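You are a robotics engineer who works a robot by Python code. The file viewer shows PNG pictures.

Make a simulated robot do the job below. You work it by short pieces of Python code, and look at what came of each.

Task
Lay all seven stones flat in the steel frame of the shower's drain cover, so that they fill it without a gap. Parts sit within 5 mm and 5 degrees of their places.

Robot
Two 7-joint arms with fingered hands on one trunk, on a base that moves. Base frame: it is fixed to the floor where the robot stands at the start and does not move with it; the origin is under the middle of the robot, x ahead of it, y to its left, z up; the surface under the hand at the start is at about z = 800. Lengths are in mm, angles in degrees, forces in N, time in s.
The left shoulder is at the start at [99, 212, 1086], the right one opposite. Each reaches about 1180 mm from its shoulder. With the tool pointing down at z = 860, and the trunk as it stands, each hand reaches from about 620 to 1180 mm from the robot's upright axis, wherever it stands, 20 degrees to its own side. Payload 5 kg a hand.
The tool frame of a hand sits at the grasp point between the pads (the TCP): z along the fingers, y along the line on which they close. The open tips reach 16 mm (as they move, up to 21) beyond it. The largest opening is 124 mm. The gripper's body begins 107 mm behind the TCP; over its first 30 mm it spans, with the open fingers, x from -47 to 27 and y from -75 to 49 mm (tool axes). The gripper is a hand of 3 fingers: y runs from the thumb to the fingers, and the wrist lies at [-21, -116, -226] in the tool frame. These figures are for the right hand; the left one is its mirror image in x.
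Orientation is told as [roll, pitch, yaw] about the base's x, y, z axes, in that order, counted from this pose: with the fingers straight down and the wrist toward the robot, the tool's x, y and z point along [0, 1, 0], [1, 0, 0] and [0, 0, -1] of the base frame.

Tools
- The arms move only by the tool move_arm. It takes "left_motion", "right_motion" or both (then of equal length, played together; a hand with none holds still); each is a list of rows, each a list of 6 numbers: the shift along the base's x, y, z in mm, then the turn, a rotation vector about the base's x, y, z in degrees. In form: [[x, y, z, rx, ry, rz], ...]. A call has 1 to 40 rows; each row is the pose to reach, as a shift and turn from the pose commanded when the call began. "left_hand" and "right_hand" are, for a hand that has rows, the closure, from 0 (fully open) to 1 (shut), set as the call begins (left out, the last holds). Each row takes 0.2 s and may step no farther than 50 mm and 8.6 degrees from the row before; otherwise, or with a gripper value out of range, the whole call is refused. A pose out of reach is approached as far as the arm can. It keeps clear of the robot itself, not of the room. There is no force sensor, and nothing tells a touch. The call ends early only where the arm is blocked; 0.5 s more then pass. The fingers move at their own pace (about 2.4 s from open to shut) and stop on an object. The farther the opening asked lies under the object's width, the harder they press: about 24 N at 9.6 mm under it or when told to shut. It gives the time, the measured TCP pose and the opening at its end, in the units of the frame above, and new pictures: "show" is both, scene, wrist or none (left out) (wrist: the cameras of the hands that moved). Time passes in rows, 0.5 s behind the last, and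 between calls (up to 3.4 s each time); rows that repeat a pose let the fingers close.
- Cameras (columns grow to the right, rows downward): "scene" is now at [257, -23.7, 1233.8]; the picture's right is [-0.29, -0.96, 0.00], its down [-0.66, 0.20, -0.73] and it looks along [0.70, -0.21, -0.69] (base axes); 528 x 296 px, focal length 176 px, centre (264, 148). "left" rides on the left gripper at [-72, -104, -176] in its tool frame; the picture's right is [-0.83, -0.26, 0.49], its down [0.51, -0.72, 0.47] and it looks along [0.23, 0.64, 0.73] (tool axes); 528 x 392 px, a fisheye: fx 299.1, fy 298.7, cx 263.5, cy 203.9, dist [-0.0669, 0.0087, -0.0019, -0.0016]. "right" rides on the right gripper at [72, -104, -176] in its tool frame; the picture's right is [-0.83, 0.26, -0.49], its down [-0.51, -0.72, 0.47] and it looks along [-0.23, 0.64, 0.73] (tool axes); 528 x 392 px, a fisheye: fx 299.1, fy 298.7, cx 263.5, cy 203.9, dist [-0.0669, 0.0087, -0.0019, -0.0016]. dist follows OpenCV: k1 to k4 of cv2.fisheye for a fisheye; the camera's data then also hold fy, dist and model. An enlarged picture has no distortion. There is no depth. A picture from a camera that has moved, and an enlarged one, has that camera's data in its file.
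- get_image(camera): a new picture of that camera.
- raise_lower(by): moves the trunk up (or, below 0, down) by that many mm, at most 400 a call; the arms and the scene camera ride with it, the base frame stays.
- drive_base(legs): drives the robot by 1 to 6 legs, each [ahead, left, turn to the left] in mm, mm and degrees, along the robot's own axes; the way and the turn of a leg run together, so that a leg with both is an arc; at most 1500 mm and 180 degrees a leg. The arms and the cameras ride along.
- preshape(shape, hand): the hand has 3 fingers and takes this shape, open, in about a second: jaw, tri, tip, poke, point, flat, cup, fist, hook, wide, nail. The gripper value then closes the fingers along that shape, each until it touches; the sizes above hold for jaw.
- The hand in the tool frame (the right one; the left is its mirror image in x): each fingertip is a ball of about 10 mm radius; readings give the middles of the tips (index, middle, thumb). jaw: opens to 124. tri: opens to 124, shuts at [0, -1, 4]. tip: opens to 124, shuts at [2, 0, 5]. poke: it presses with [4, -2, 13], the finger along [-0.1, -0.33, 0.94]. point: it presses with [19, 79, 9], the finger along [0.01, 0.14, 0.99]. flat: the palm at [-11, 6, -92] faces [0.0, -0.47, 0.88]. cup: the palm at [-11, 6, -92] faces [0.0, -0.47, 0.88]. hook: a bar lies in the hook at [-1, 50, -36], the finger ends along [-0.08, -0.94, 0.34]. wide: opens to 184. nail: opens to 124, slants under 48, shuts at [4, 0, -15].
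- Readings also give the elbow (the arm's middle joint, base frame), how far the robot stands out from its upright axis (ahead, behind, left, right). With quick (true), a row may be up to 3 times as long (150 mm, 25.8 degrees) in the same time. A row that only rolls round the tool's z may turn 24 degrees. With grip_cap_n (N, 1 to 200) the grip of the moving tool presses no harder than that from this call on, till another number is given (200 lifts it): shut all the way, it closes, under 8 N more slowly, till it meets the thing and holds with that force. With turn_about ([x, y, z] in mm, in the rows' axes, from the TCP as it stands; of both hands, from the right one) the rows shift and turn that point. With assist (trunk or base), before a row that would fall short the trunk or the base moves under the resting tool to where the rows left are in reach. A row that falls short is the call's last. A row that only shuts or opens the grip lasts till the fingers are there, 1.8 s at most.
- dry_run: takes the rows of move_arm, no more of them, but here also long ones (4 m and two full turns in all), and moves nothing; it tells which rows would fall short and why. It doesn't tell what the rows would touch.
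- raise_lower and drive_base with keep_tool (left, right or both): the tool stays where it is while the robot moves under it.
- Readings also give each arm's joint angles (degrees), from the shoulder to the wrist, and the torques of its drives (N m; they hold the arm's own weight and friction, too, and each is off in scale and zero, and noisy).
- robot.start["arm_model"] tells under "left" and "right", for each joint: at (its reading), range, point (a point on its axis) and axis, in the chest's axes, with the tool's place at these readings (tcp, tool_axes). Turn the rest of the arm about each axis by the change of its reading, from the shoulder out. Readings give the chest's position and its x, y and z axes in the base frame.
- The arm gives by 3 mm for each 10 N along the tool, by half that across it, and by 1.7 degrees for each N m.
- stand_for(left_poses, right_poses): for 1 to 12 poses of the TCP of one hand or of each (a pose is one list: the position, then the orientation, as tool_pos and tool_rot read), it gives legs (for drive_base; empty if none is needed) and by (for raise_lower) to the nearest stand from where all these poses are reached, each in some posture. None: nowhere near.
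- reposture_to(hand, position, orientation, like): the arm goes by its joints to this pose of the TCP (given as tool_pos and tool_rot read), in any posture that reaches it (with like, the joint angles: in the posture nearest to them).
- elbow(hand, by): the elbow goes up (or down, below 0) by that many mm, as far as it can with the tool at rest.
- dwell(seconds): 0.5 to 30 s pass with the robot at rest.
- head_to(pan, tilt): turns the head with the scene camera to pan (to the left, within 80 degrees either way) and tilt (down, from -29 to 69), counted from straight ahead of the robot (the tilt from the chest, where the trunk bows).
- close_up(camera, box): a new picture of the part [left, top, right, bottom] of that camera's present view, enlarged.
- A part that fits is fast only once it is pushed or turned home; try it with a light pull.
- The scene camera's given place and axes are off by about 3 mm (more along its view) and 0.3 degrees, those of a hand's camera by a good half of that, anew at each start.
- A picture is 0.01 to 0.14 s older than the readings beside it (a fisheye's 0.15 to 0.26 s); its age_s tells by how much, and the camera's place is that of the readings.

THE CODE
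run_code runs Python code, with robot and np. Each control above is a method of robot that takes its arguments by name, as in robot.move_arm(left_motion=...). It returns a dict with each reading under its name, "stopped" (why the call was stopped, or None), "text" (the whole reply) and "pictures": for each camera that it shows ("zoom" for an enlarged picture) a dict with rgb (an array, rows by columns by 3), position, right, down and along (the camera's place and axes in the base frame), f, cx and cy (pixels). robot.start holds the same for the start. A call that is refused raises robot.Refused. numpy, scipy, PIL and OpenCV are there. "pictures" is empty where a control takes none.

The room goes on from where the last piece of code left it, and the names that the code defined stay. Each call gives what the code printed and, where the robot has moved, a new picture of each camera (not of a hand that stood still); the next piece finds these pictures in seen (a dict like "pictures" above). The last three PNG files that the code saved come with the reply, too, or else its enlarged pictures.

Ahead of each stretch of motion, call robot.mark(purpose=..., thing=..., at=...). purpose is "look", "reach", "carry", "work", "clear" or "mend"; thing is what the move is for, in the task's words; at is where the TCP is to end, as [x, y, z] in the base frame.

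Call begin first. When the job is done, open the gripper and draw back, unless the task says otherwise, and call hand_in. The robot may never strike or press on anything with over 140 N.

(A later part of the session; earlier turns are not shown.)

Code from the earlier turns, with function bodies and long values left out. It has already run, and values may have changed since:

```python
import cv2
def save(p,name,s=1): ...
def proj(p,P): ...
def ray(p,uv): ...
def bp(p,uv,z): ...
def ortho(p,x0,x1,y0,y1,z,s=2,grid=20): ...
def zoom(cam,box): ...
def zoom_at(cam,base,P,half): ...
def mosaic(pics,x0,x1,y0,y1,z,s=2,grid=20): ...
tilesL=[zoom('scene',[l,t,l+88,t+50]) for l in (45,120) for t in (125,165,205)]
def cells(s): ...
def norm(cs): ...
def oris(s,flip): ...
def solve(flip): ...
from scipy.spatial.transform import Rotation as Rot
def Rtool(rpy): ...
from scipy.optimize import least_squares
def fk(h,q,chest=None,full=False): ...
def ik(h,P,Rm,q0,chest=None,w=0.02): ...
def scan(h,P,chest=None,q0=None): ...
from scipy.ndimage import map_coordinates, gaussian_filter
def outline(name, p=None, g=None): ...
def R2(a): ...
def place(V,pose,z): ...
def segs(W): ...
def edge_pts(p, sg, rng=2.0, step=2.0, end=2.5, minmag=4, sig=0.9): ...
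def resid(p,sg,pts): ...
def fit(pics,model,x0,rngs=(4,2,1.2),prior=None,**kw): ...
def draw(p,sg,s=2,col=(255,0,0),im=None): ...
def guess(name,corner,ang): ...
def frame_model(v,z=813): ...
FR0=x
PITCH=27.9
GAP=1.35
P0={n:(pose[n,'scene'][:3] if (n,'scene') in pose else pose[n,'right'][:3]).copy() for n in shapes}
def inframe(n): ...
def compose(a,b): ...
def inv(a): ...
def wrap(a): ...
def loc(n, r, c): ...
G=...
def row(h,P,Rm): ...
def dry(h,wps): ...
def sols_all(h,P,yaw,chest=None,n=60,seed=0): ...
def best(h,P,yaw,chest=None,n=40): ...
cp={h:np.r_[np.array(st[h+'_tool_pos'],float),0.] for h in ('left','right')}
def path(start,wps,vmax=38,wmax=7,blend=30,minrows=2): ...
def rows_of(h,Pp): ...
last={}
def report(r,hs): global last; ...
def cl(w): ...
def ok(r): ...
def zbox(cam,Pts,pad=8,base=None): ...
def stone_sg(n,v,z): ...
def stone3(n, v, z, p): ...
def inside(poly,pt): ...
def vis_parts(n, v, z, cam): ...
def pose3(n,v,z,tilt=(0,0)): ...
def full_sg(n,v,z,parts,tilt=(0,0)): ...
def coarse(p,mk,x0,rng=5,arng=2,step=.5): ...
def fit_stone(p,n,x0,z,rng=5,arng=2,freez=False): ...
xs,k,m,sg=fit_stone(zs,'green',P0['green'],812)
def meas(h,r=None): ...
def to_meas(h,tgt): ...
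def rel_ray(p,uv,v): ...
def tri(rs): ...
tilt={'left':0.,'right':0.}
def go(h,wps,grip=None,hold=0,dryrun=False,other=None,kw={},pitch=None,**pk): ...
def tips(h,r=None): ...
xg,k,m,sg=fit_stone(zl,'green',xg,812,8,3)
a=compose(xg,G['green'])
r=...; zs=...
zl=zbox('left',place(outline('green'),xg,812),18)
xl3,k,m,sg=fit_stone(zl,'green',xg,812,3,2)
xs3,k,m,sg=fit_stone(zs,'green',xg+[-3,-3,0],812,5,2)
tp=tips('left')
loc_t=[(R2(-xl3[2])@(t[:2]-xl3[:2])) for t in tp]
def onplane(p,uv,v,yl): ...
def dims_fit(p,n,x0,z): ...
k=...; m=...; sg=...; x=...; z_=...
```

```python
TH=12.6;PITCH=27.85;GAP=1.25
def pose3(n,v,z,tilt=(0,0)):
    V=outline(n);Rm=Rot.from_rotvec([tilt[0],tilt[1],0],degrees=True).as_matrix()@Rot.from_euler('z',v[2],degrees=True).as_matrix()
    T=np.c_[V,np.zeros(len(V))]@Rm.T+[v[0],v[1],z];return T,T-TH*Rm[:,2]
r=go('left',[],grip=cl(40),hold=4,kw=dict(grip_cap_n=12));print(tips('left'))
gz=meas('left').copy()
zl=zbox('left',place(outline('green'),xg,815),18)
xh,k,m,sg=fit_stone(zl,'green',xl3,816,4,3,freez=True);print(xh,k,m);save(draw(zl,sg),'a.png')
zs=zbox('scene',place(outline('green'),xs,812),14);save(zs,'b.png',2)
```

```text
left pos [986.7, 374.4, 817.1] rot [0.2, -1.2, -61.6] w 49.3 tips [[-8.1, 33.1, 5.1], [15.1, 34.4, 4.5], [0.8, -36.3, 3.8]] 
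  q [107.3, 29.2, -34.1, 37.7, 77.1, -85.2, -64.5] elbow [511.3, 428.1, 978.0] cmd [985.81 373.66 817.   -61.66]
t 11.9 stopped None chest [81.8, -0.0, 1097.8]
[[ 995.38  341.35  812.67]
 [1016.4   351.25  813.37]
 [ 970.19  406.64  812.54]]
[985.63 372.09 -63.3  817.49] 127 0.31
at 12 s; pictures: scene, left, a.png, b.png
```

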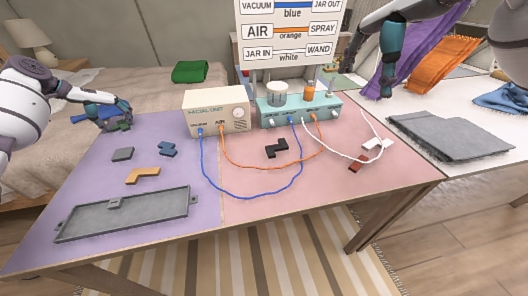

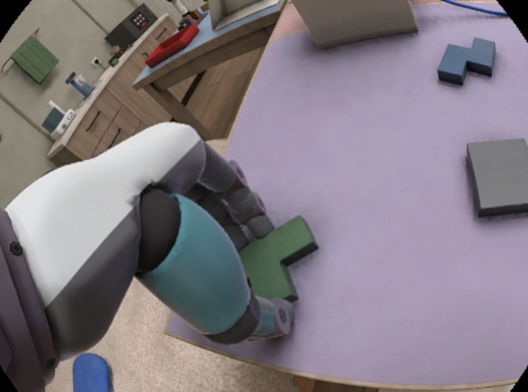

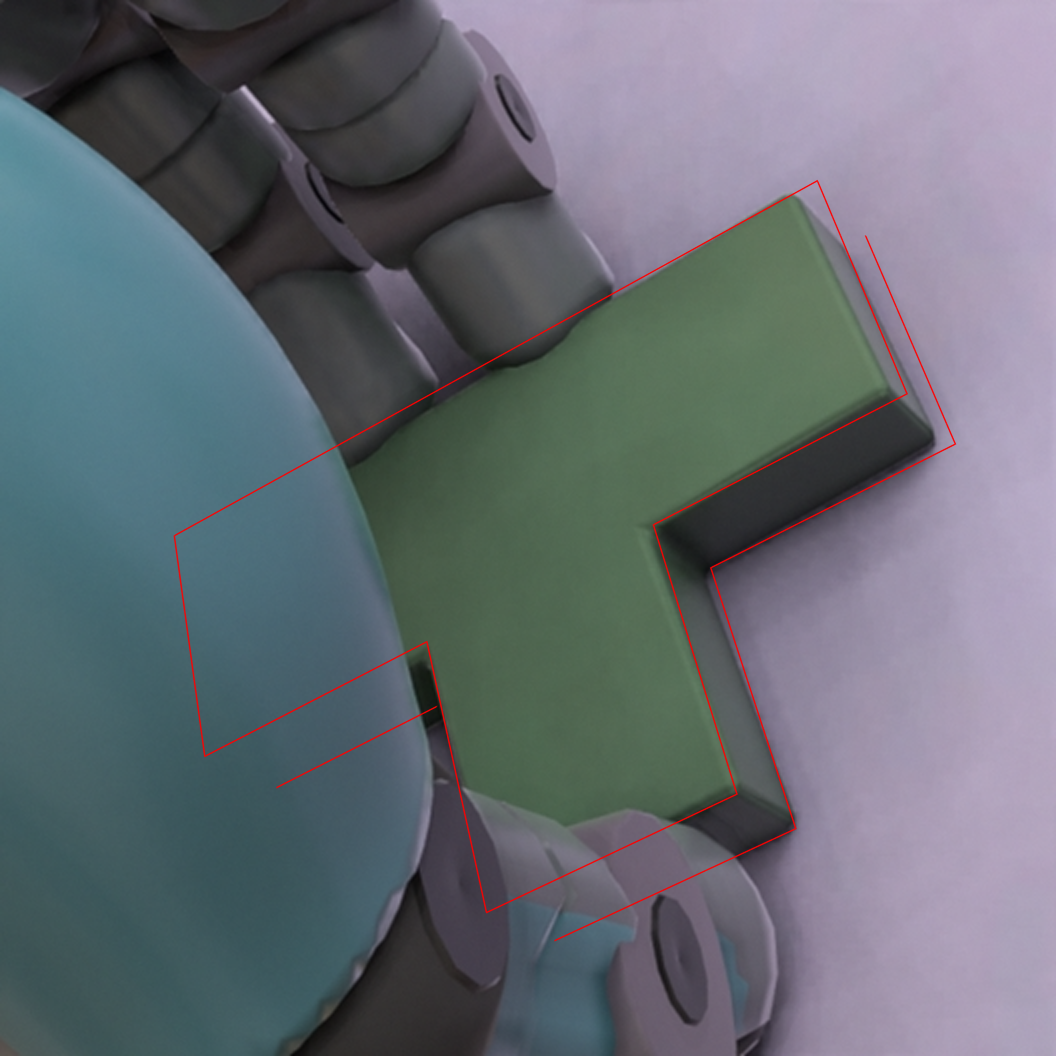

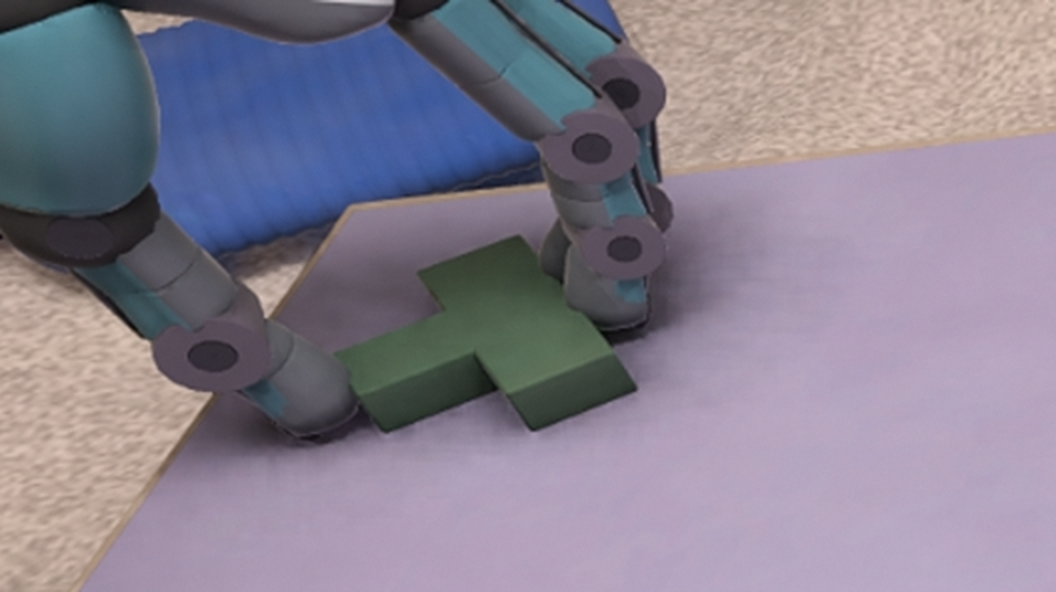

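```python
robot.mark(purpose='carry',thing='green T stone',at=[558,131,826])
r=go('left',[cp['left']+[0,0,28,0]],vmax=10)
dz=meas('left')[2]-gz[2];print(dz)
zl=zbox('left',place(outline('green'),xh,815+dz),18)
x2,k,m,sg=fit_stone(zl,'green',xh[:3],816+dz,4,3,freez=True);print(x2,k,m,dz);save(draw(zl,sg),'a.png')
zs=zbox('scene',place(outline('green'),xs,812+dz),14);x3,k,m,sg=fit_stone(zs,'green',xs3,812+dz,5,2);print(x3,k,m);save(draw(zs,sg),'b.png')
```

```text
left pos [987.2, 373.5, 843.9] rot [0.2, -1.4, -61.6] w 49.2 tips [[-8.1, 33.1, 5.1], [15.1, 34.4, 4.5], [0.8, -36.3, 3.8]] 
  q [109.1, 29.6, -35.3, 38.0, 78.2, -86.2, -63.4] elbow [513.3, 428.3, 990.7] cmd [985.81 373.66 845.   -61.66]
t 13.6 stopped None chest [83.5, -0.1, 1099.1]
26.799999999999955
[988.37 371.65 -60.71 839.92] 122 0.12 26.799999999999955
[986.41 367.56 -60.5 ] 153 0.15
at 14 s; pictures: scene, left, a.png, b.png
```

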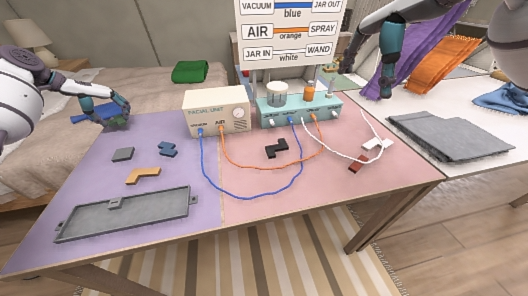

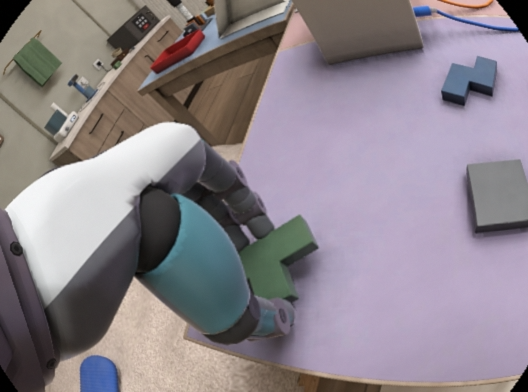

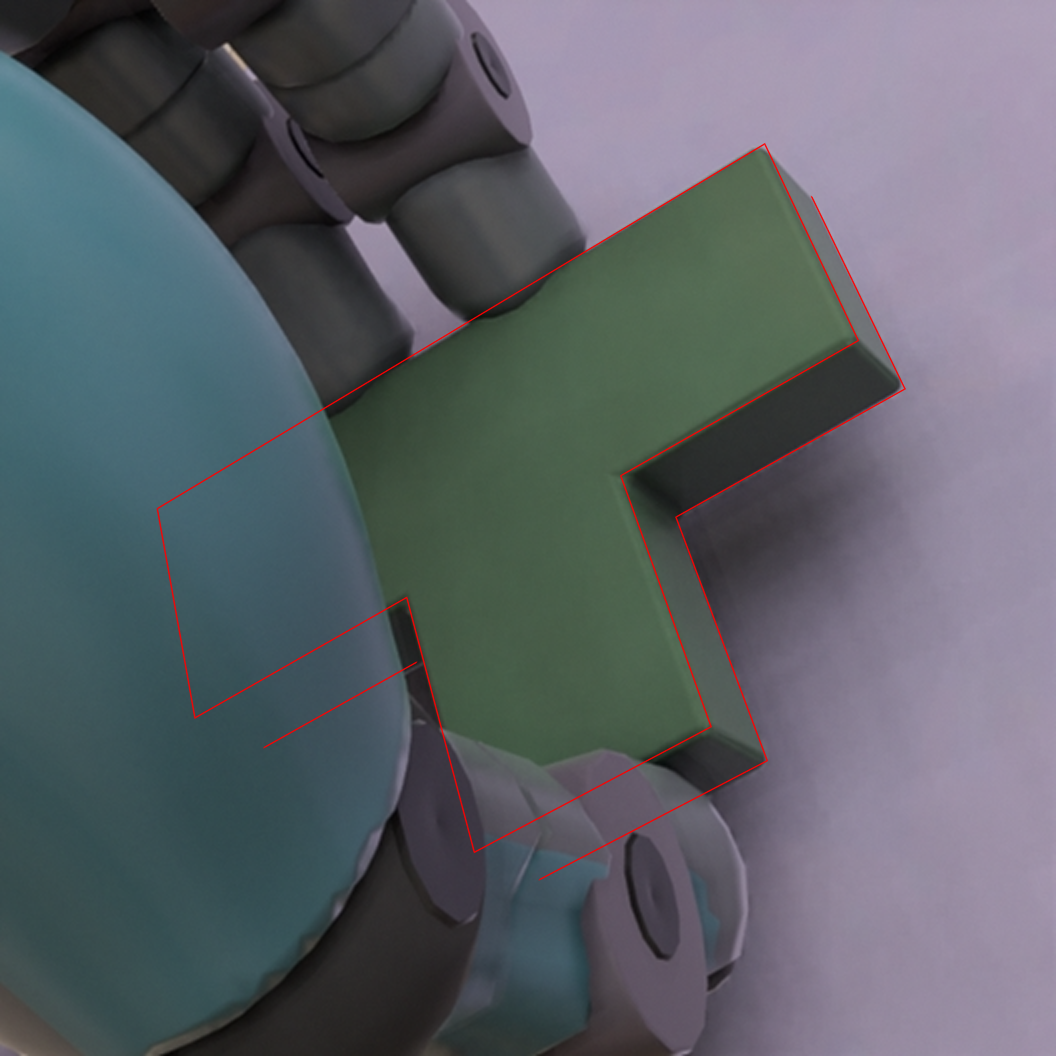

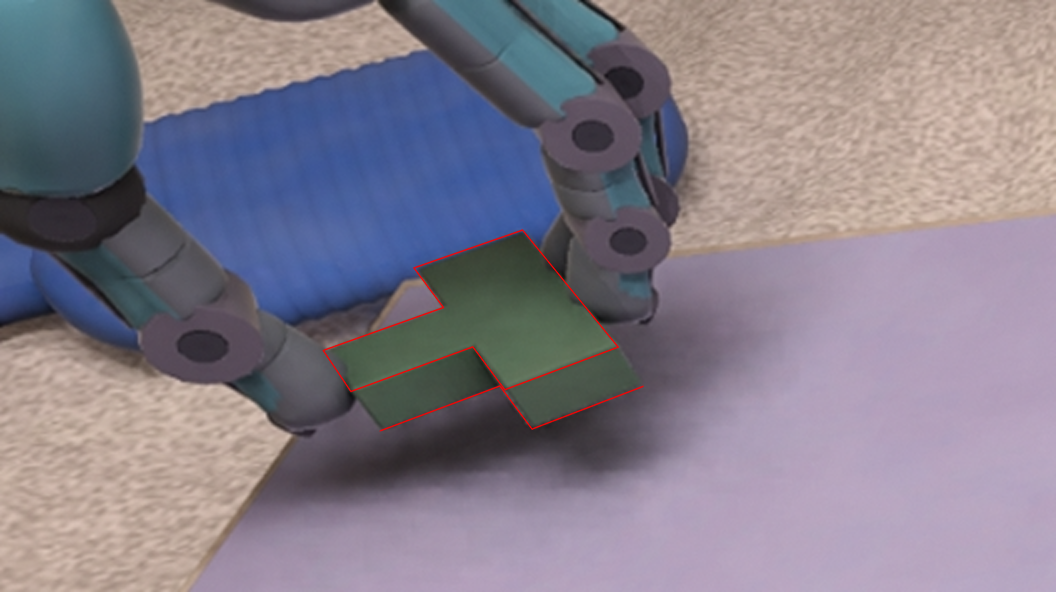

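```python
def hand2(h): m=meas(h);return np.array([m[0],m[1],m[3]])
inh=compose(inv(hand2('left')),x2[:3]);print('in hand',inh);zoff=x2[3]-meas('left')[2]
T=compose(FR0[:3],inframe('green'));H=compose(T,inv(inh));H[2]=wrap(H[2]);print(T,H)
wp=[(965,362,872,-63),(H[0]+8,H[1]+5,866,H[2]),(H[0],H[1],836,H[2])]
if ok(go('left',wp,dryrun=True)):
    r=go('left',wp)
    xe=compose(hand2('left'),inh);ze=meas('left')[2]+zoff
    zl=zbox('left',place(outline('green'),xe,ze),30)
    x2,k,m,sg=fit_stone(zl,'green',xe,ze,3,2,freez=True);print(x2,k,m,xe,ze)
    im=draw(zl,sg);save(draw(zl,frame_model(FR0),im=im,col=(0,255,255)),'a.png')
    zs=zbox('scene',place(outline('green'),xe,ze),16);x3,k,m,sg=fit_stone(zs,'green',xe,ze,5,2);print(x3,k,m)
    save(draw(zs,frame_model(FR0),im=draw(zs,sg),col=(0,255,255)),'b.png')
```

```text
in hand [2.19 0.15 0.89]
[557.66 124.29 266.31] [557.69 126.48 -94.58]
17 rows: every row is in reach
left pos [557.6, 126.7, 835.7] rot [0.2, -1.4, -94.7] w 48.2 tips [[-8.1, 33.1, 5.1], [15.1, 34.4, 4.5], [1.2, -37.0, 4.2]] 
  q [75.9, 46.4, -31.6, 124.7, 93.2, -89.1, -32.9] elbow [340.2, 546.0, 840.8] cmd [557.69 126.48 836.   -94.58]
t 17.3 stopped None chest [82.5, 0.4, 1098.0]
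[557.68 122.82 -94.92 832.36] 126 0.16 [557.57 124.51 -93.81] 831.7237008439748
[556.14 120.66 -94.06] 156 0.21
at 17 s; pictures: scene, left, a.png, b.png
```

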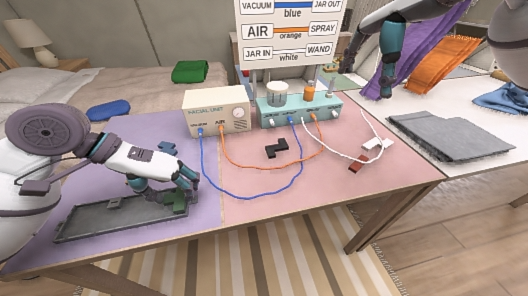

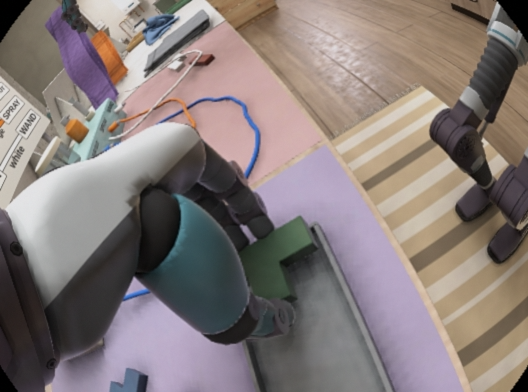

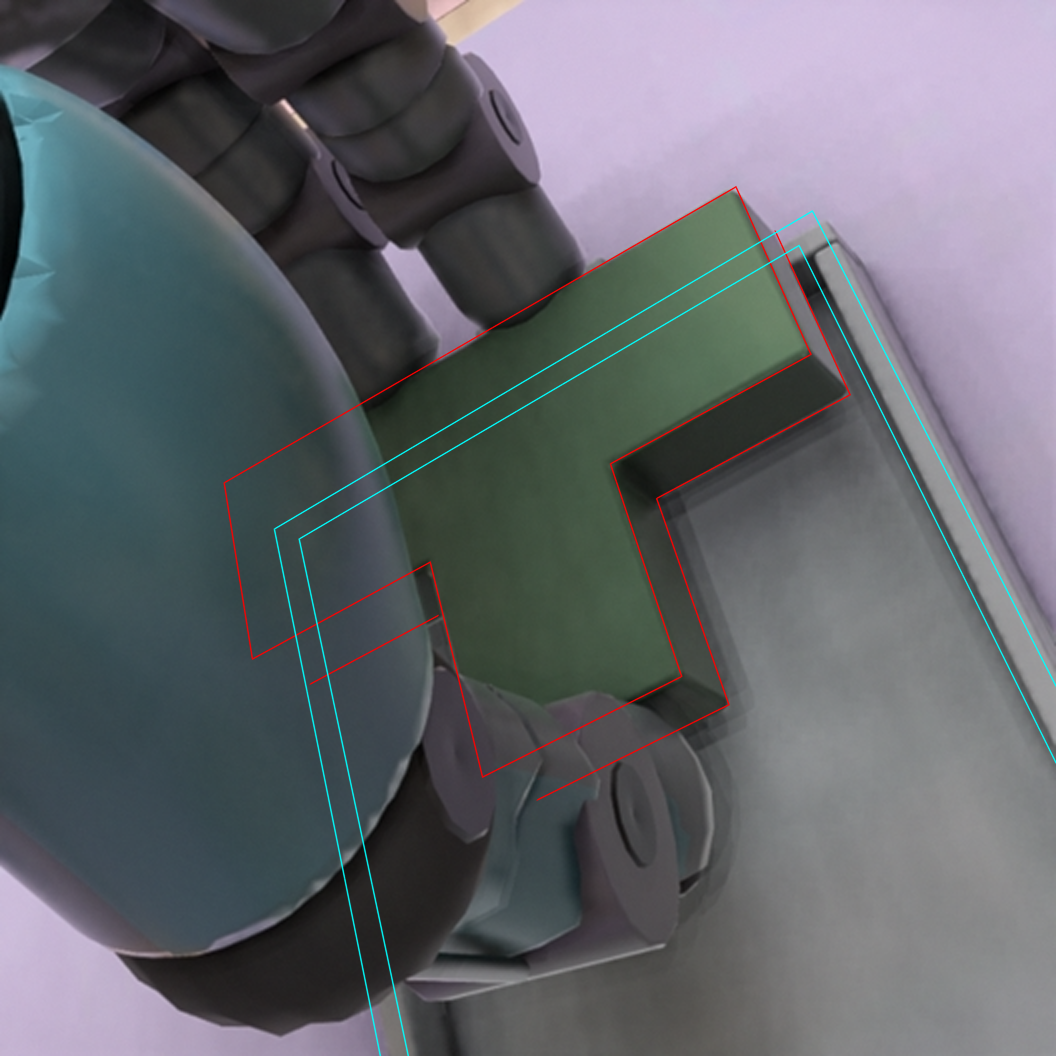

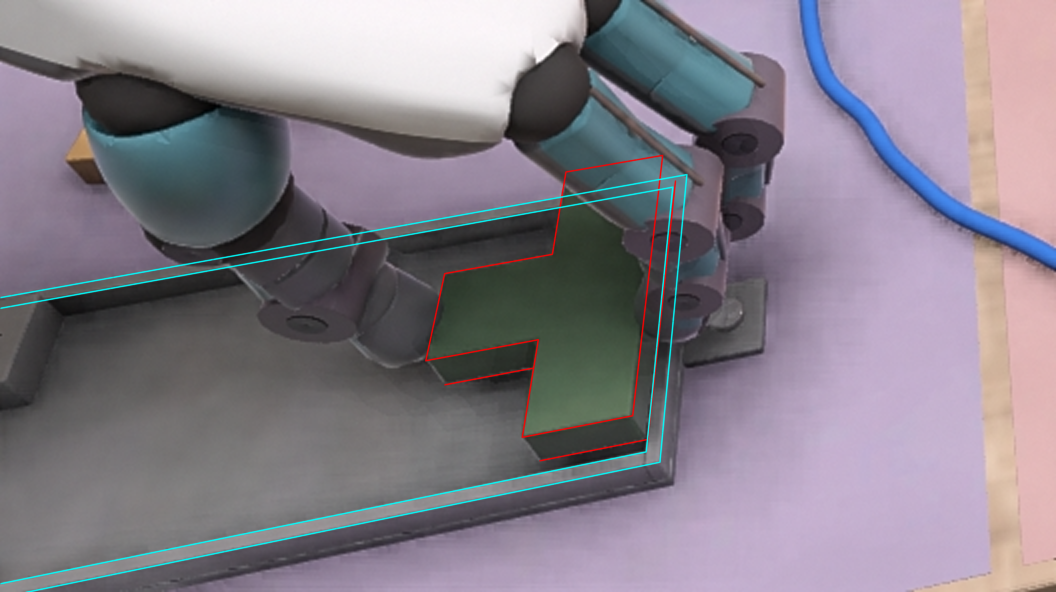

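```python
ZR=813.
def block_sg(v): # v: half size, dz, dx, dy
    c=np.array([PITCH+v[2],1.5*PITCH+v[3]]);B=c+v[0]*np.array([[1,1],[-1,1],[-1,-1],[1,-1]])
    T=place(B,FR0,ZR+v[1]);Bo=place(B,FR0,ZR-v[4]);return segs(T)+[(Bo[1],Bo[2]),(Bo[2],Bo[3])]
def floor_sg(d):
    Lh,Wh=FR0[3]/2,FR0[4]/2;I=place(np.array([[Wh,Lh],[-Wh,Lh],[-Wh,-Lh],[Wh,-Lh]]),FR0,ZR-d);return [(I[0],I[1]),(I[3],I[0])]
xb,k,m=fit(tilesL,lambda v:block_sg(v)+floor_sg(v[4]),[13.3,3.5,0,0,9],rngs=(2,1.2,.8));print('block',xb,k,m)
BLK=xb
def camfix(p,v,c):
    Rm=Rot.from_rotvec(v[3:6],degrees=True).as_matrix();q=dict(p)
    q['position']=c+Rm@(p['position']-c)+v[:3]
    for k in ('right','down','along'): q[k]=Rm@p[k]
    return q
HANDMASK=np.array([(0,205),(60,168),(110,140),(170,118),(205,125),(250,175),(275,215),(277,240),(245,255),(252,285),(298,298),(300,325),(280,342),(245,348),(200,340),(140,290),(100,345),(50,392),(0,392)],float)
def keep(p,base,cam,pts,occ):
    if not pts: return pts
    uv=np.array([q[1] for q in pts]);okk=np.ones(len(uv),bool)
    if cam!='scene':
        w=proj(base,p['position']+ray(p,uv)*200);M=HANDMASK.copy()
        if cam=='right':M[:,0]=527-M[:,0]
        okk&=np.array([not inside(M,u) for u in w])
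    for poly in occ:
        pu=proj(p,poly);okk&=np.array([cv2.pointPolygonTest(pu.astype(np.float32),(float(u[0]),float(u[1])),True)<-3 for u in uv])
    return [q for q,o in zip(pts,okk) if o]
def occ_of(n,v,z):
    T,B=pose3(n,v,z);return [T,B]+[np.array([T[i],T[i-1],B[i-1],B[i]]) for i in range(len(T))]
def tiles(cam,Pts,base,size):
    H,W=base['rgb'].shape[:2];uv=proj(base,np.array(Pts));d=(np.array(Pts)-base['position'])@base['along']
    uv=uv[(d>0)&(uv[:,0]>0)&(uv[:,0]<W)&(uv[:,1]>0)&(uv[:,1]<H)]
    if cam!='scene':
        M=HANDMASK.copy()
        if cam=='right':M[:,0]=527-M[:,0]
        uv=np.array([u for u in uv if not inside(M,u)])
    out=[];w,h=size
    while len(uv) and len(out)<7:
        best=None
        for u in uv[::2]:
            l=min(max(u[0]-w/2,0),W-w);t=min(max(u[1]-h/2,0),H-h)
            m=(uv[:,0]>l+3)&(uv[:,0]<l+w-3)&(uv[:,1]>t+3)&(uv[:,1]<t+h-3)
            if best is None or m.sum()>best[0].sum():best=(m,l,t)
        if best[0].sum()<4:break
        out.append(zoom(cam,[int(best[1]),int(best[2]),int(best[1])+w,int(best[2])+h]));uv=uv[~best[0]]
    return out
placed={}
def world_sg():
    sg=frame_model(FR0)+block_sg(BLK)[:4]
    for n,v in placed.items(): sg+=segs(pose3(n,v,ZS)[0])
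    return sg
ZS=ZR-BLK[4]+TH
def samp(sg,st=4): return np.concatenate([a+(b-a)*np.linspace(0,1,max(2,int(np.linalg.norm(b-a)/st)))[:,None] for a,b in sg])
def score_shift(pics,sg,offs,flt):
    tot=np.zeros(len(offs))
    for p in pics:
        im=gaussian_filter(p['rgb'].astype(float),(1.5,1.5,0));gy,gx=np.gradient(im,axis=(0,1));H,W=im.shape[:2];Ps=[];Ns=[]
        for a,b in sg:
            Ln=np.linalg.norm(b-a);t=np.arange(1.5,Ln-1,2.)/Ln;P=a+(b-a)*t[:,None]
            e=proj(p,P+(b-a)/Ln)-proj(p,P);e/=np.linalg.norm(e,axis=1)[:,None]+1e-9
            Ps.append(P);Ns.append(np.c_[e[:,1],-e[:,0]])
        Ps=np.concatenate(Ps);Ns=np.concatenate(Ns);u0=proj(p,Ps)
        ii=[(i,u0[i]) for i in range(len(Ps)) if 15<u0[i,0]<W-15 and 15<u0[i,1]<H-15];ii=[q[0] for q in flt(p,ii)]
        if not ii: continue
        uv=proj(p,Ps[ii][None]-offs[:,None]);u=np.clip(np.round(uv[...,0]),0,W-1).astype(int);w=np.clip(np.round(uv[...,1]),0,H-1).astype(int)
        g=np.linalg.norm(gx[w,u]*Ns[ii][None,:,0,None]+gy[w,u]*Ns[ii][None,:,1,None],axis=-1)
        tot+=np.sqrt(np.minimum(g,12)).sum(1)
    return tot
def register(cam,near,occ=[],rng=5,v0=None,R=190):
    base=robot.get_image(camera=cam)['pictures'][cam];sg=world_sg();c=np.r_[near[:2],ZR]
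    Pts=samp(sg);Pts=Pts[np.linalg.norm(Pts-c,axis=1)<(R if cam!='scene' else 400)]
    pics=tiles(cam,Pts,base,(100,100) if cam!='scene' else (88,50))
    flt=lambda p,pts:keep(p,base,cam,pts,occ)
    offs=np.array([(dx,dy,0) for dx in np.arange(-rng,rng+.01,.4) for dy in np.arange(-rng,rng+.01,.4)])
    sc=score_shift(pics,sg,offs,flt);v=np.r_[offs[sc.argmax()],0,0,0.];v00=v.copy()
    for rg in (1.5,1.0,.7):
        pts=[flt(p,edge_pts(camfix(p,v,c),sg,rg,minmag=6)) for p in pics]
        f=lambda w:np.r_[np.concatenate([resid(camfix(p,w,c),sg,q) for p,q in zip(pics,pts)]),(w-v00)*[.1,.1,.15,1.5,1.5,.7]]
        s=least_squares(f,v,loss='cauchy',f_scale=.25);v=s.x
    print(cam,'registered',v,len(s.fun),round(float(np.median(abs(s.fun))),3),len(pics),'tiles')
    return dict(v=v,c=c,base=base,pics=pics,cam=cam)
def sheet(ims,name):
    h=max(i.shape[0] for i in ims);w=max(i.shape[1] for i in ims);n=len(ims);cols=2 if n>1 else 1
    S_=np.zeros((h*((n+cols-1)//cols),w*cols,3),np.uint8)
    for j,i in enumerate(ims):S_[(j//cols)*h:(j//cols)*h+i.shape[0],(j%cols)*w:(j%cols)*w+i.shape[1]]=i
    save(S_,name)
occ=occ_of('green',x2,x2[3])
RL=register('left',T,occ);RS=register('scene',T,occ_of('green',x3,ze))
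sheet([draw(camfix(p,RL['v'],RL['c']),world_sg(),1) for p in RL['pics']],'a.png')
sheet([draw(camfix(p,RS['v'],RS['c']),world_sg(),1) for p in RS['pics']],'b.png')
```

```text
block [13.45  3.68  0.32  0.2   9.39] 303 0.08719310042170036
left registered [0.53 4.57 6.65 0.06 4.67 0.29] 288 0.008 4 tiles
scene registered [ 0.05  0.17 -0.06 -0.02 -0.01 -0.02] 755 0.082 3 tiles
at 17 s; pictures: a.png, b.png
```

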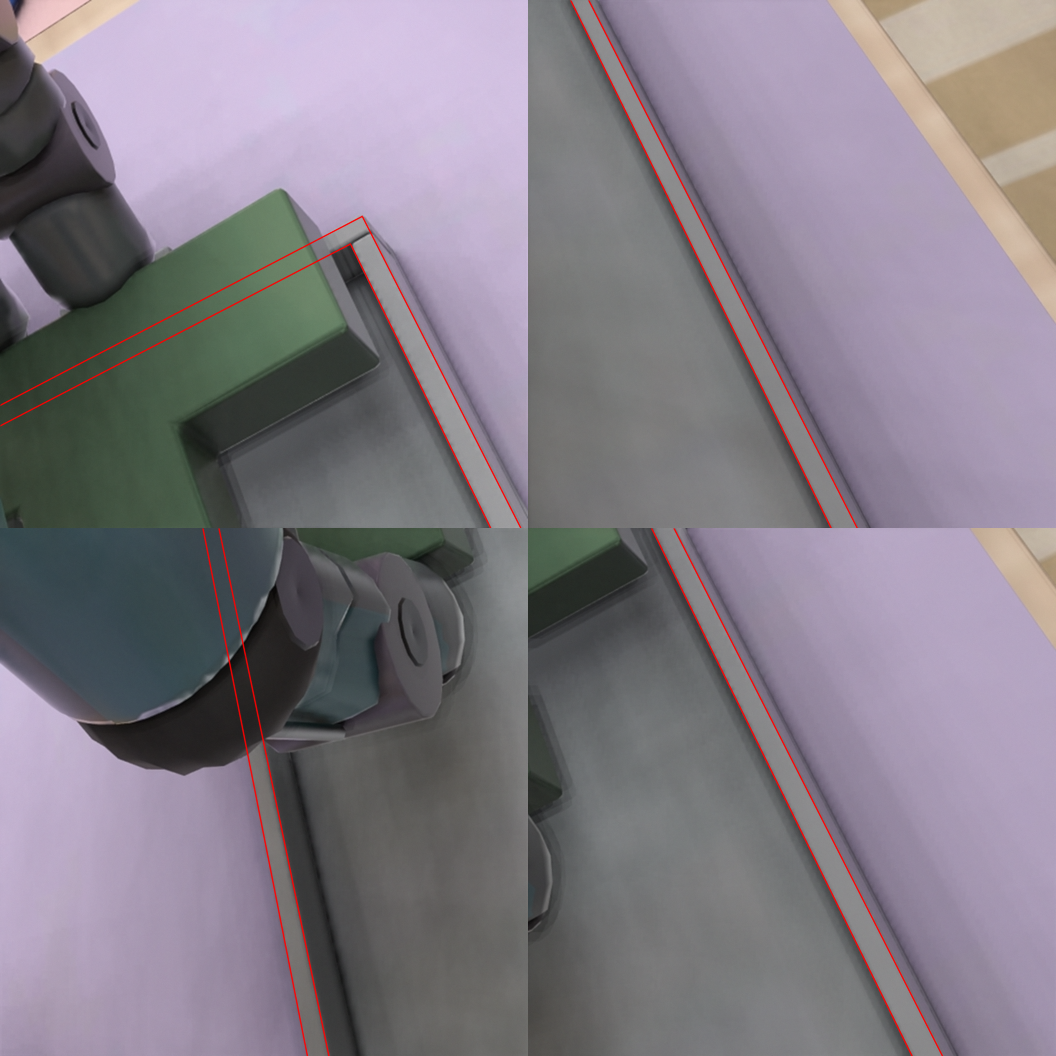

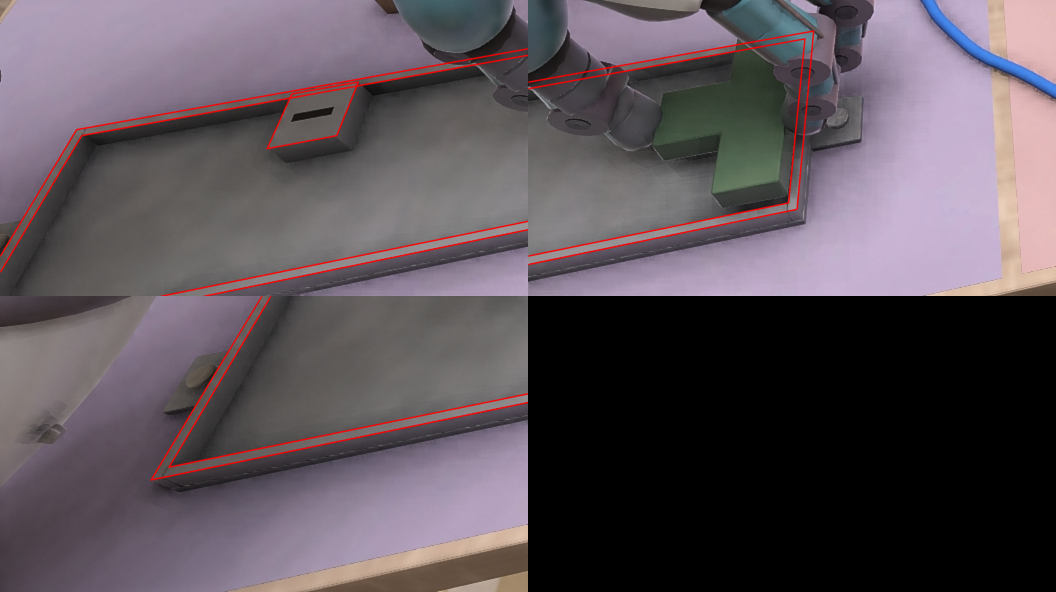

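```python
def irls(fd,v,v0,sig,it=4,sd=.15):
    for _ in range(it):
        r=fd(v);w=1/np.sqrt(1+(r/.3)**2)/sd/np.sqrt(max(1,len(r)/25))
        v=least_squares(lambda x:np.r_[fd(x)*w,(x-v0)/sig],v).x
    r=fd(v);return v,len(r),round(float(np.median(abs(r))),3)
def register(cam,near,occ=[],rng=5,R=190,zinit=0):
    base=robot.get_image(camera=cam)['pictures'][cam];sg=world_sg();c=np.r_[near[:2],ZR]
    Pts=samp(sg);Pts=Pts[np.linalg.norm(Pts-c,axis=1)<(R if cam!='scene' else 400)]
    pics=tiles(cam,Pts,base,(100,100) if cam!='scene' else (88,50))
    flt=lambda p,pts:keep(p,base,cam,pts,occ)
    offs=np.array([(dx,dy,zinit) for dx in np.arange(-rng,rng+.01,.4) for dy in np.arange(-rng,rng+.01,.4)])
    sc=score_shift(pics,sg,offs,flt);v=np.r_[offs[sc.argmax()],0,0,0.];v00=v.copy()
    for rg in (1.5,1.0,.7):
        pts=[flt(p,edge_pts(camfix(p,v,c),sg,rg,minmag=6,end=1,step=1.5)) for p in pics]
        v,k,m=irls(lambda w:np.concatenate([resid(camfix(p,w,c),sg,q) for p,q in zip(pics,pts)]),v,v00,np.array([3,3,2.5,.2,.2,.4]))
    print(cam,'registered',v,k,m,len(pics),'tiles')
    return dict(v=v,c=c,base=base,pics=pics,cam=cam)
def fit_held(n,regs,x0,z0,tiltsig=1.5,zsig=2.,show='a.png'):
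    views=[];x0=np.array(x0[:3],float);st_=[]
    for Rg in regs:
        p0=zbox(Rg['cam'],place(outline(n),x0,z0),24 if Rg['cam']!='scene' else 12,Rg['base']);p=camfix(p0,Rg['v'],Rg['c'])
        parts=vis_parts(n,x0,z0,p['position']);flt=lambda p_,pts:keep(p0,Rg['base'],Rg['cam'],pts,[])
        bst=(-1,None);offs=np.array([(dx,dy,0) for dx in np.arange(-5,5.01,.4) for dy in np.arange(-5,5.01,.4)])
        for da in np.arange(-3,3.1,.75):
            sc=score_shift([p],full_sg(n,x0+[0,0,da],z0,parts),offs,flt)
            if sc.max()>bst[0]:bst=(sc.max(),x0+np.r_[-offs[sc.argmax(),:2],da])
        x=bst[1]
        for rg in (1.2,.9):
            pts=flt(p,edge_pts(p,full_sg(n,x,z0,parts),rg,step=1.5,end=1.5))
            x,k,m=irls(lambda w:resid(p,full_sg(n,w,z0,parts),pts),x,x,np.array([5,5,5]))
        print('  ',Rg['cam'],'alone at z0',x,k,m);views.append((p,p0,Rg,parts,pts));st_.append(x)
    v=np.r_[np.mean(st_,0),z0,0,0];v0=v.copy();mk=lambda w,parts:full_sg(n,w,w[3],parts,w[4:6])
    for rg in (None,.9,.7):
        if rg: views=[(p,p0,Rg,parts,keep(p0,Rg['base'],Rg['cam'],edge_pts(p,mk(v,parts),rg,step=1.5,end=1.5),[])) for p,p0,Rg,parts,_ in views]
        v,k,m=irls(lambda w:np.concatenate([resid(p,mk(w,parts),pts) for p,p0,Rg,parts,pts in views]),v,v0,np.array([5,5,5,zsig,tiltsig,tiltsig]))
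    print('held',n,v,k,m)
    if show: sheet([draw(p,world_sg(),2,(0,255,255),draw(p,mk(v,parts),2)) for p,p0,Rg,parts,pts in views],show)
    return v
RL=register('left',T,occ);RS=register('scene',T,occ_of('green',x3,ze))
v=fit_held('green',[RL,RS],x2,832.5);T=compose(FR0[:3],inframe('green'));T[2]=wrap(T[2]);print('target',T)
sheet([draw(camfix(p,RL['v'],RL['c']),world_sg(),1) for p in RL['pics']],'b.png')
```

```text
left registered [ 0.71 -1.6   1.2   0.    0.03  0.31] 363 0.096 4 tiles
scene registered [-0.05 -0.02  0.09 -0.01 -0.   -0.01] 1019 0.089 3 tiles
   left alone at z0 [558.58 120.34 -94.78] 110 0.133
   scene alone at z0 [555.56 120.42 -93.88] 226 0.253
held green [556.38 120.68 -93.88 831.81  -1.29   0.06] 322 0.161
target [557.66 124.29 -93.69]
at 17 s; pictures: b.png
```

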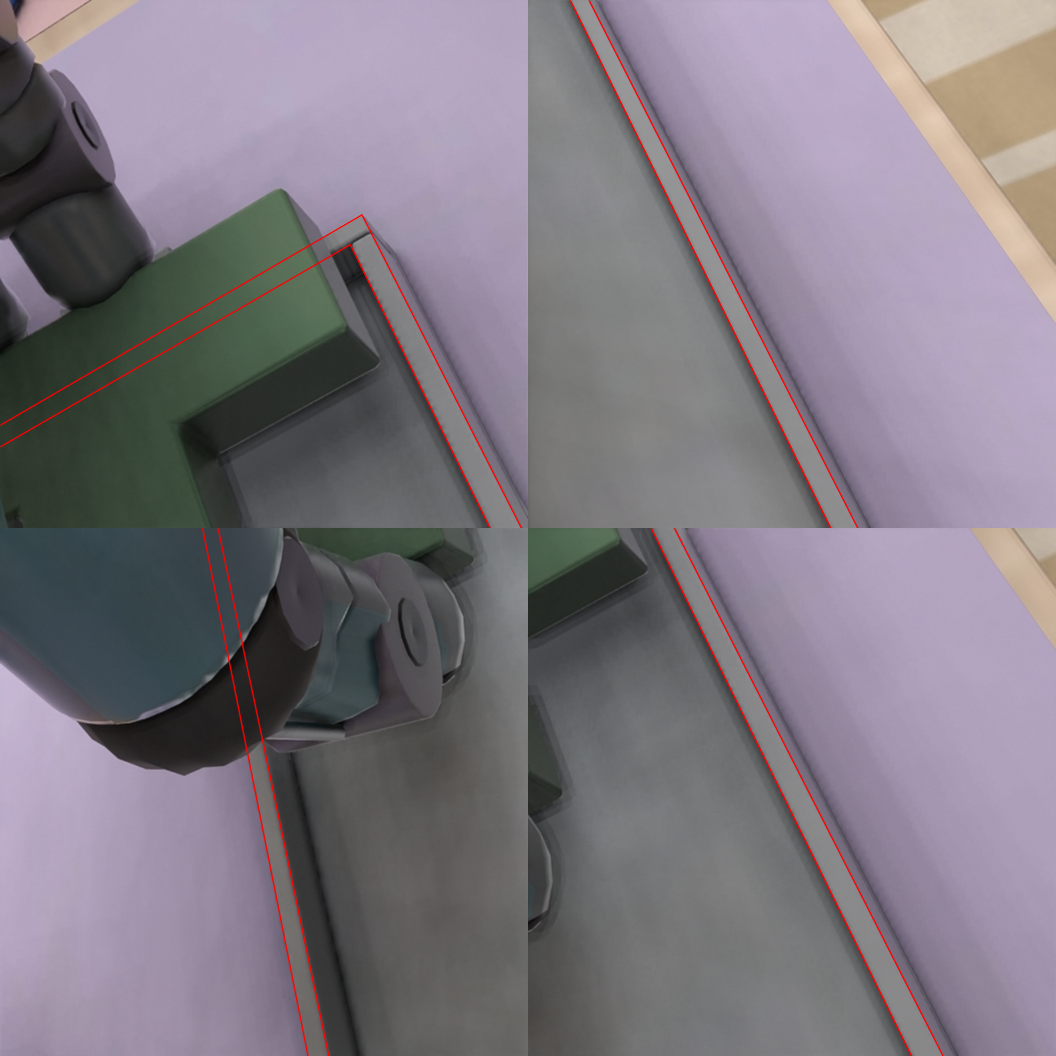

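View /workdir/runs/start0/a.png

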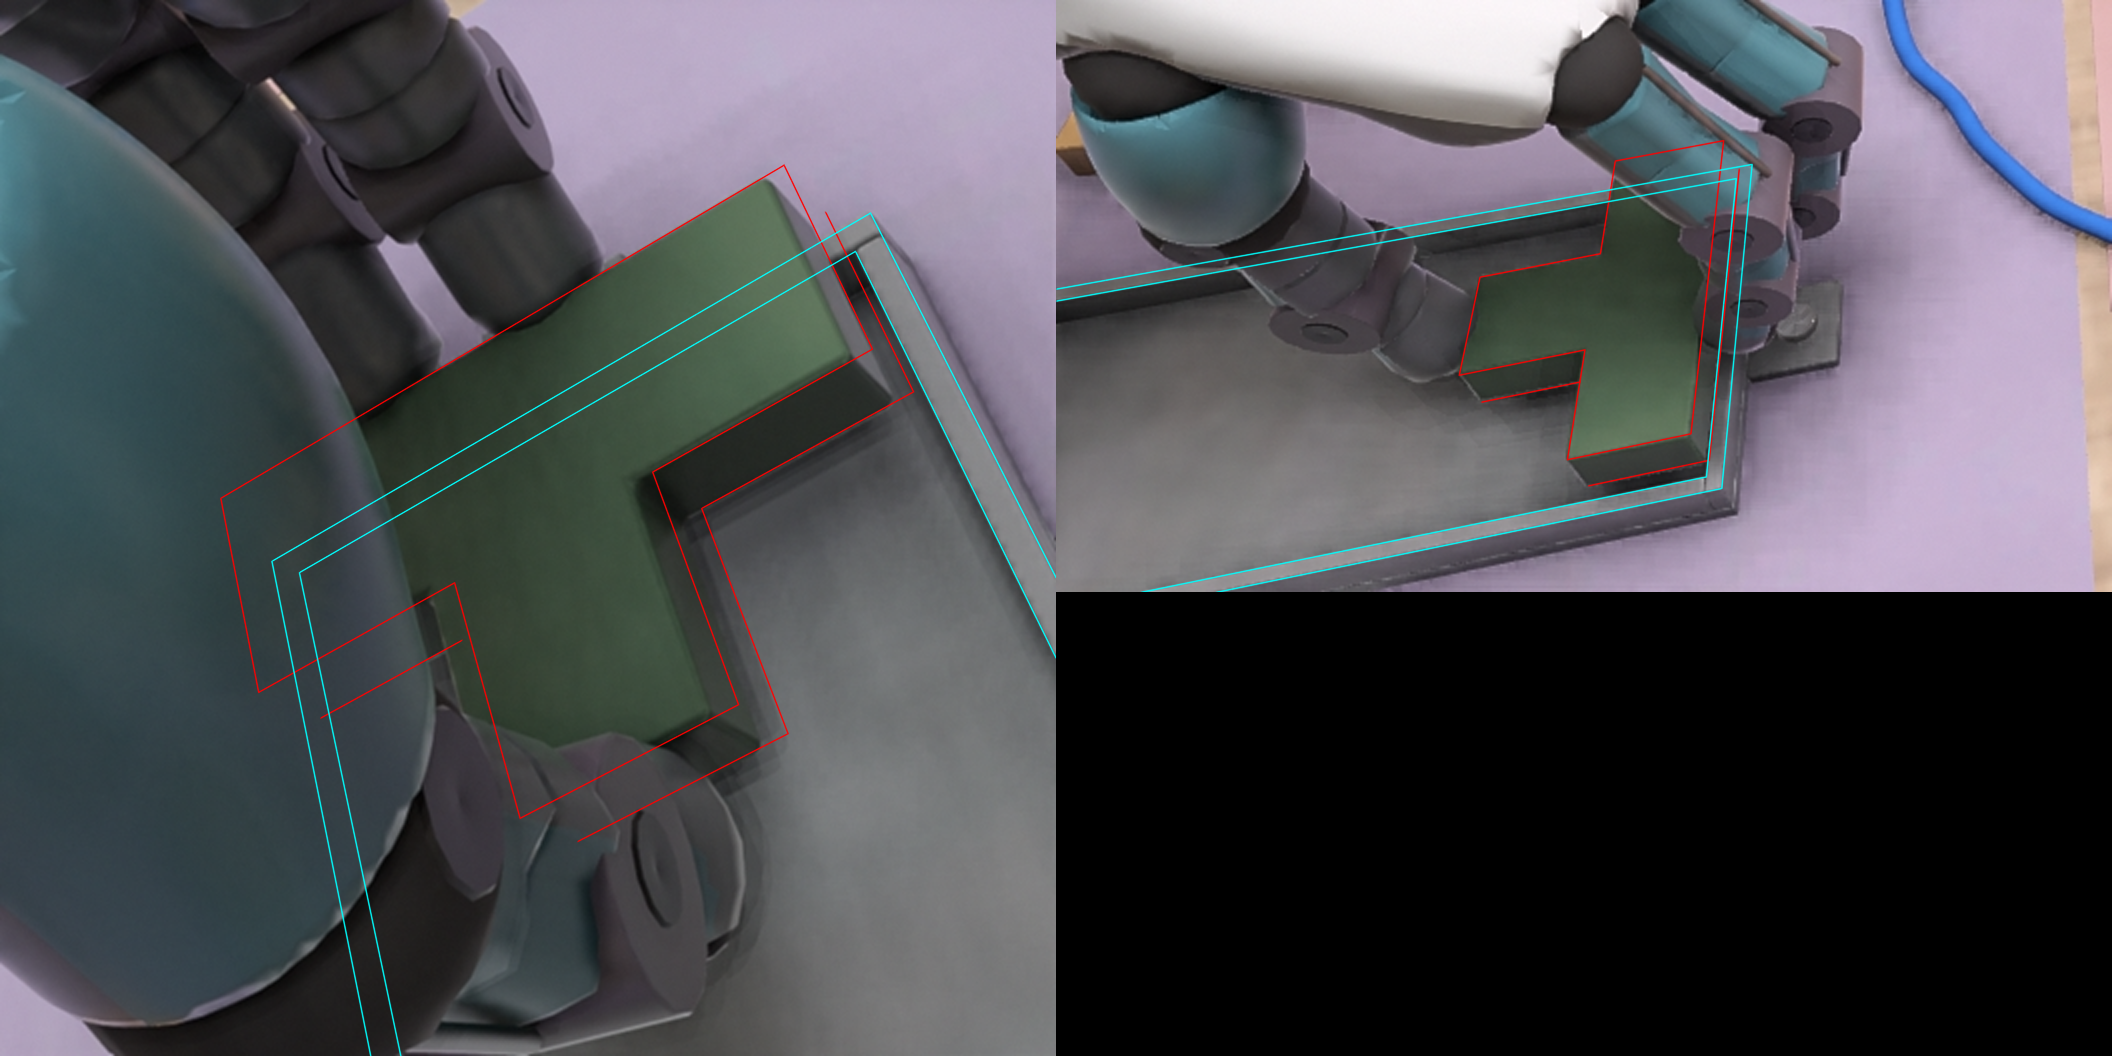

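```python
pl0=zbox('left',place(outline('green'),x2[:3],832.5),24,RL['base']);ps0=zbox('scene',place(outline('green'),x2[:3],832.5),12,RS['base'])
pl=camfix(pl0,RL['v'],RL['c']);ps=camfix(ps0,RS['v'],RS['c'])
def rr(p,uv): d=ray(p,(np.array(uv,float)+.5)/2-.5);return p['position'],d/np.linalg.norm(d)
for nm,a_,b_ in (('A',(768,178),(1690,434)),('B',(850,357),(1567,459)),('C',(640,478),(1584,350)),('D',(711,712),(1460,374)),('E',(432,595),(1600,254)),("B'",(891,400),(1588,485)),('rim',(857,250),(1706,477))):
    print(nm,tri([rr(pl,a_),rr(ps,(b_[0]-1056,b_[1]))]))
print(place(outline('green'),T,832))
print({k:v for k,v in pl0.items() if k!='rgb'})
zc=zbox('left',[[516,106,813],[540,130,830]],16);save(draw(camfix(zc,RL['v'],RL['c']),world_sg(),2),'a.png')
zc2=zbox('scene',[[516,106,813],[540,130,830]],8);save(draw(camfix(zc2,RS['v'],RS['c']),world_sg(),2),'b.png')
```

```text
A (array([515.58, 103.44, 831.13]), [0.97, 0.97])
B (array([517.32, 129.63, 831.16]), [1.13, 1.13])
C (array([544.5 , 128.01, 831.3 ]), [0.74, 0.74])
D (array([547.3 , 155.4 , 830.56]), [1.26, 1.26])
E (array([572.08, 126.27, 830.89]), [1.35, 1.35])
B' (array([517.43, 129.34, 818.45]), [1.16, 1.16])
rim (array([513.75, 105.53, 812.98]), [0.06, 0.06])
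[[597.42 101.42 832.  ]
 [599.13 127.96 832.  ]
 [571.34 129.76 832.  ]
 [573.14 157.55 832.  ]
 [546.59 159.26 832.  ]
 [544.8  131.47 832.  ]
 [517.   133.26 832.  ]
 [515.29 106.72 832.  ]]
{'position': array([ 493.1,  240.9, 1008.4]), 'right': array([-0.81,  0.32, -0.5 ]), 'down': array([ 0.56,  0.67, -0.49]), 'along': array([ 0.18, -0.67, -0.72]), 'f': 961.9, 'cx': 263.8, 'cy': 51.1, 'age_s': 0.251}
at 17 s; pictures: a.png, b.png
```

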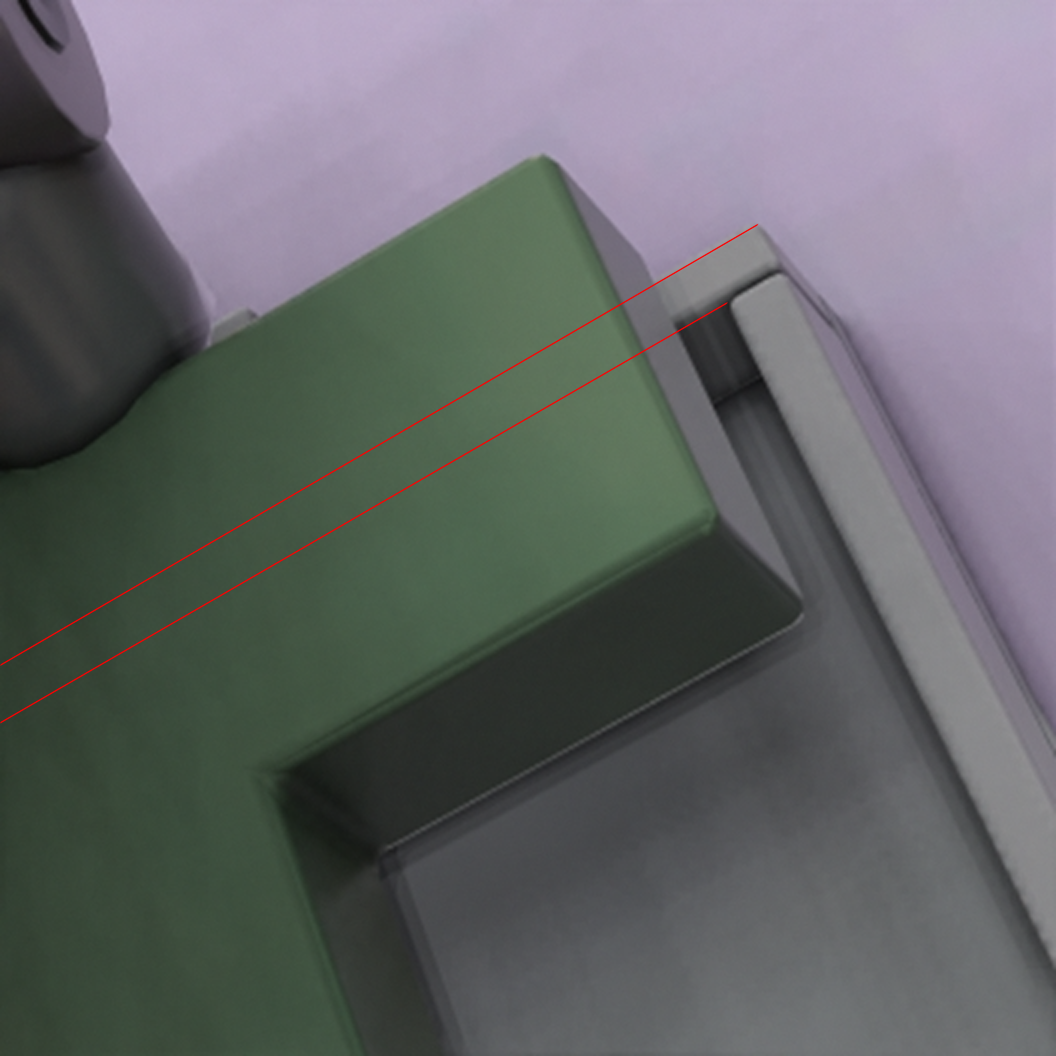

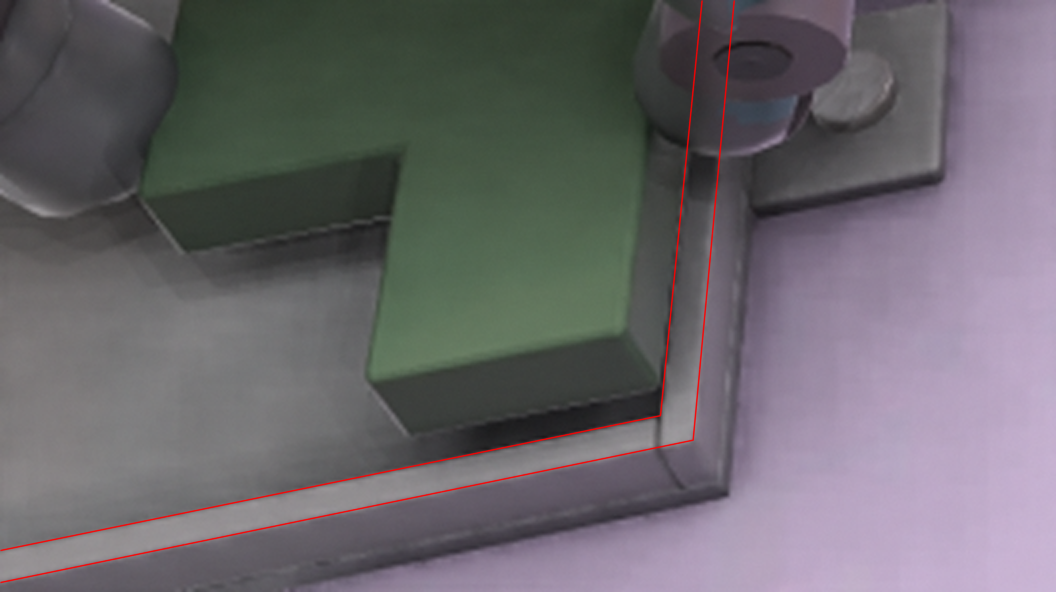

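```python
r=robot.dwell(seconds=0.5);report(r,['left'])
def draw(p,sg,s=2,col=(255,0,0),im=None):
    if im is None: im=cv2.resize(p['rgb'],None,fx=s,fy=s,interpolation=cv2.INTER_CUBIC)
    for a,b in sg:
        P=a+(b-a)*np.linspace(0,1,24)[:,None];uv=(proj(p,P)+.5)*s-.5;okk=(np.abs(uv).max(1)<2e4)
        if okk.sum()>1: cv2.polylines(im,[(uv[okk]*16).astype(np.int32)],False,col,1,cv2.LINE_AA,4)
    return im
def sheet(ims,name):
    h=max(i.shape[0] for i in ims);w=max(i.shape[1] for i in ims);n=len(ims)
    if w>800: save(np.concatenate(ims,0),name);return
    cols=2 if n>1 else 1
    S_=np.zeros((h*((n+cols-1)//cols),w*cols,3),np.uint8)
    for j,i in enumerate(ims):S_[(j//cols)*h:(j//cols)*h+i.shape[0],(j%cols)*w:(j%cols)*w+i.shape[1]]=i
    save(S_,name)
RL=register('left',T,occ);RS=register('scene',T,occ_of('green',x3,ze))
v=fit_held('green',[RL,RS],[557,121,-94],831.5);print('target',T)
```

```text
left pos [557.6, 126.7, 835.8] rot [0.2, -1.4, -94.7] w 48.2 tips [[-8.1, 33.1, 5.1], [15.1, 34.4, 4.5], [1.2, -37.0, 4.2]] 
  q [75.9, 46.3, -31.5, 124.7, 93.2, -89.2, -32.9] elbow [340.2, 546.0, 840.8] cmd [557.69 126.48 836.   -94.58]
t 17.8 stopped None chest [82.4, 0.3, 1098.1]
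left registered [-0.53 -2.43 -3.12 -0.03  0.09 -0.15] 356 0.088 4 tiles
scene registered [-0.13 -0.21  0.24  0.01  0.03  0.01] 1014 0.081 3 tiles
   left alone at z0 [556.83 122.01 -94.62] 104 0.129
   scene alone at z0 [556.3  120.56 -94.1 ] 224 0.267
held green [557.13 121.12 -94.64 830.21  -0.58  -0.12] 333 0.176
target [557.66 124.29 -93.69]
at 18 s; pictures: scene, a.png
```

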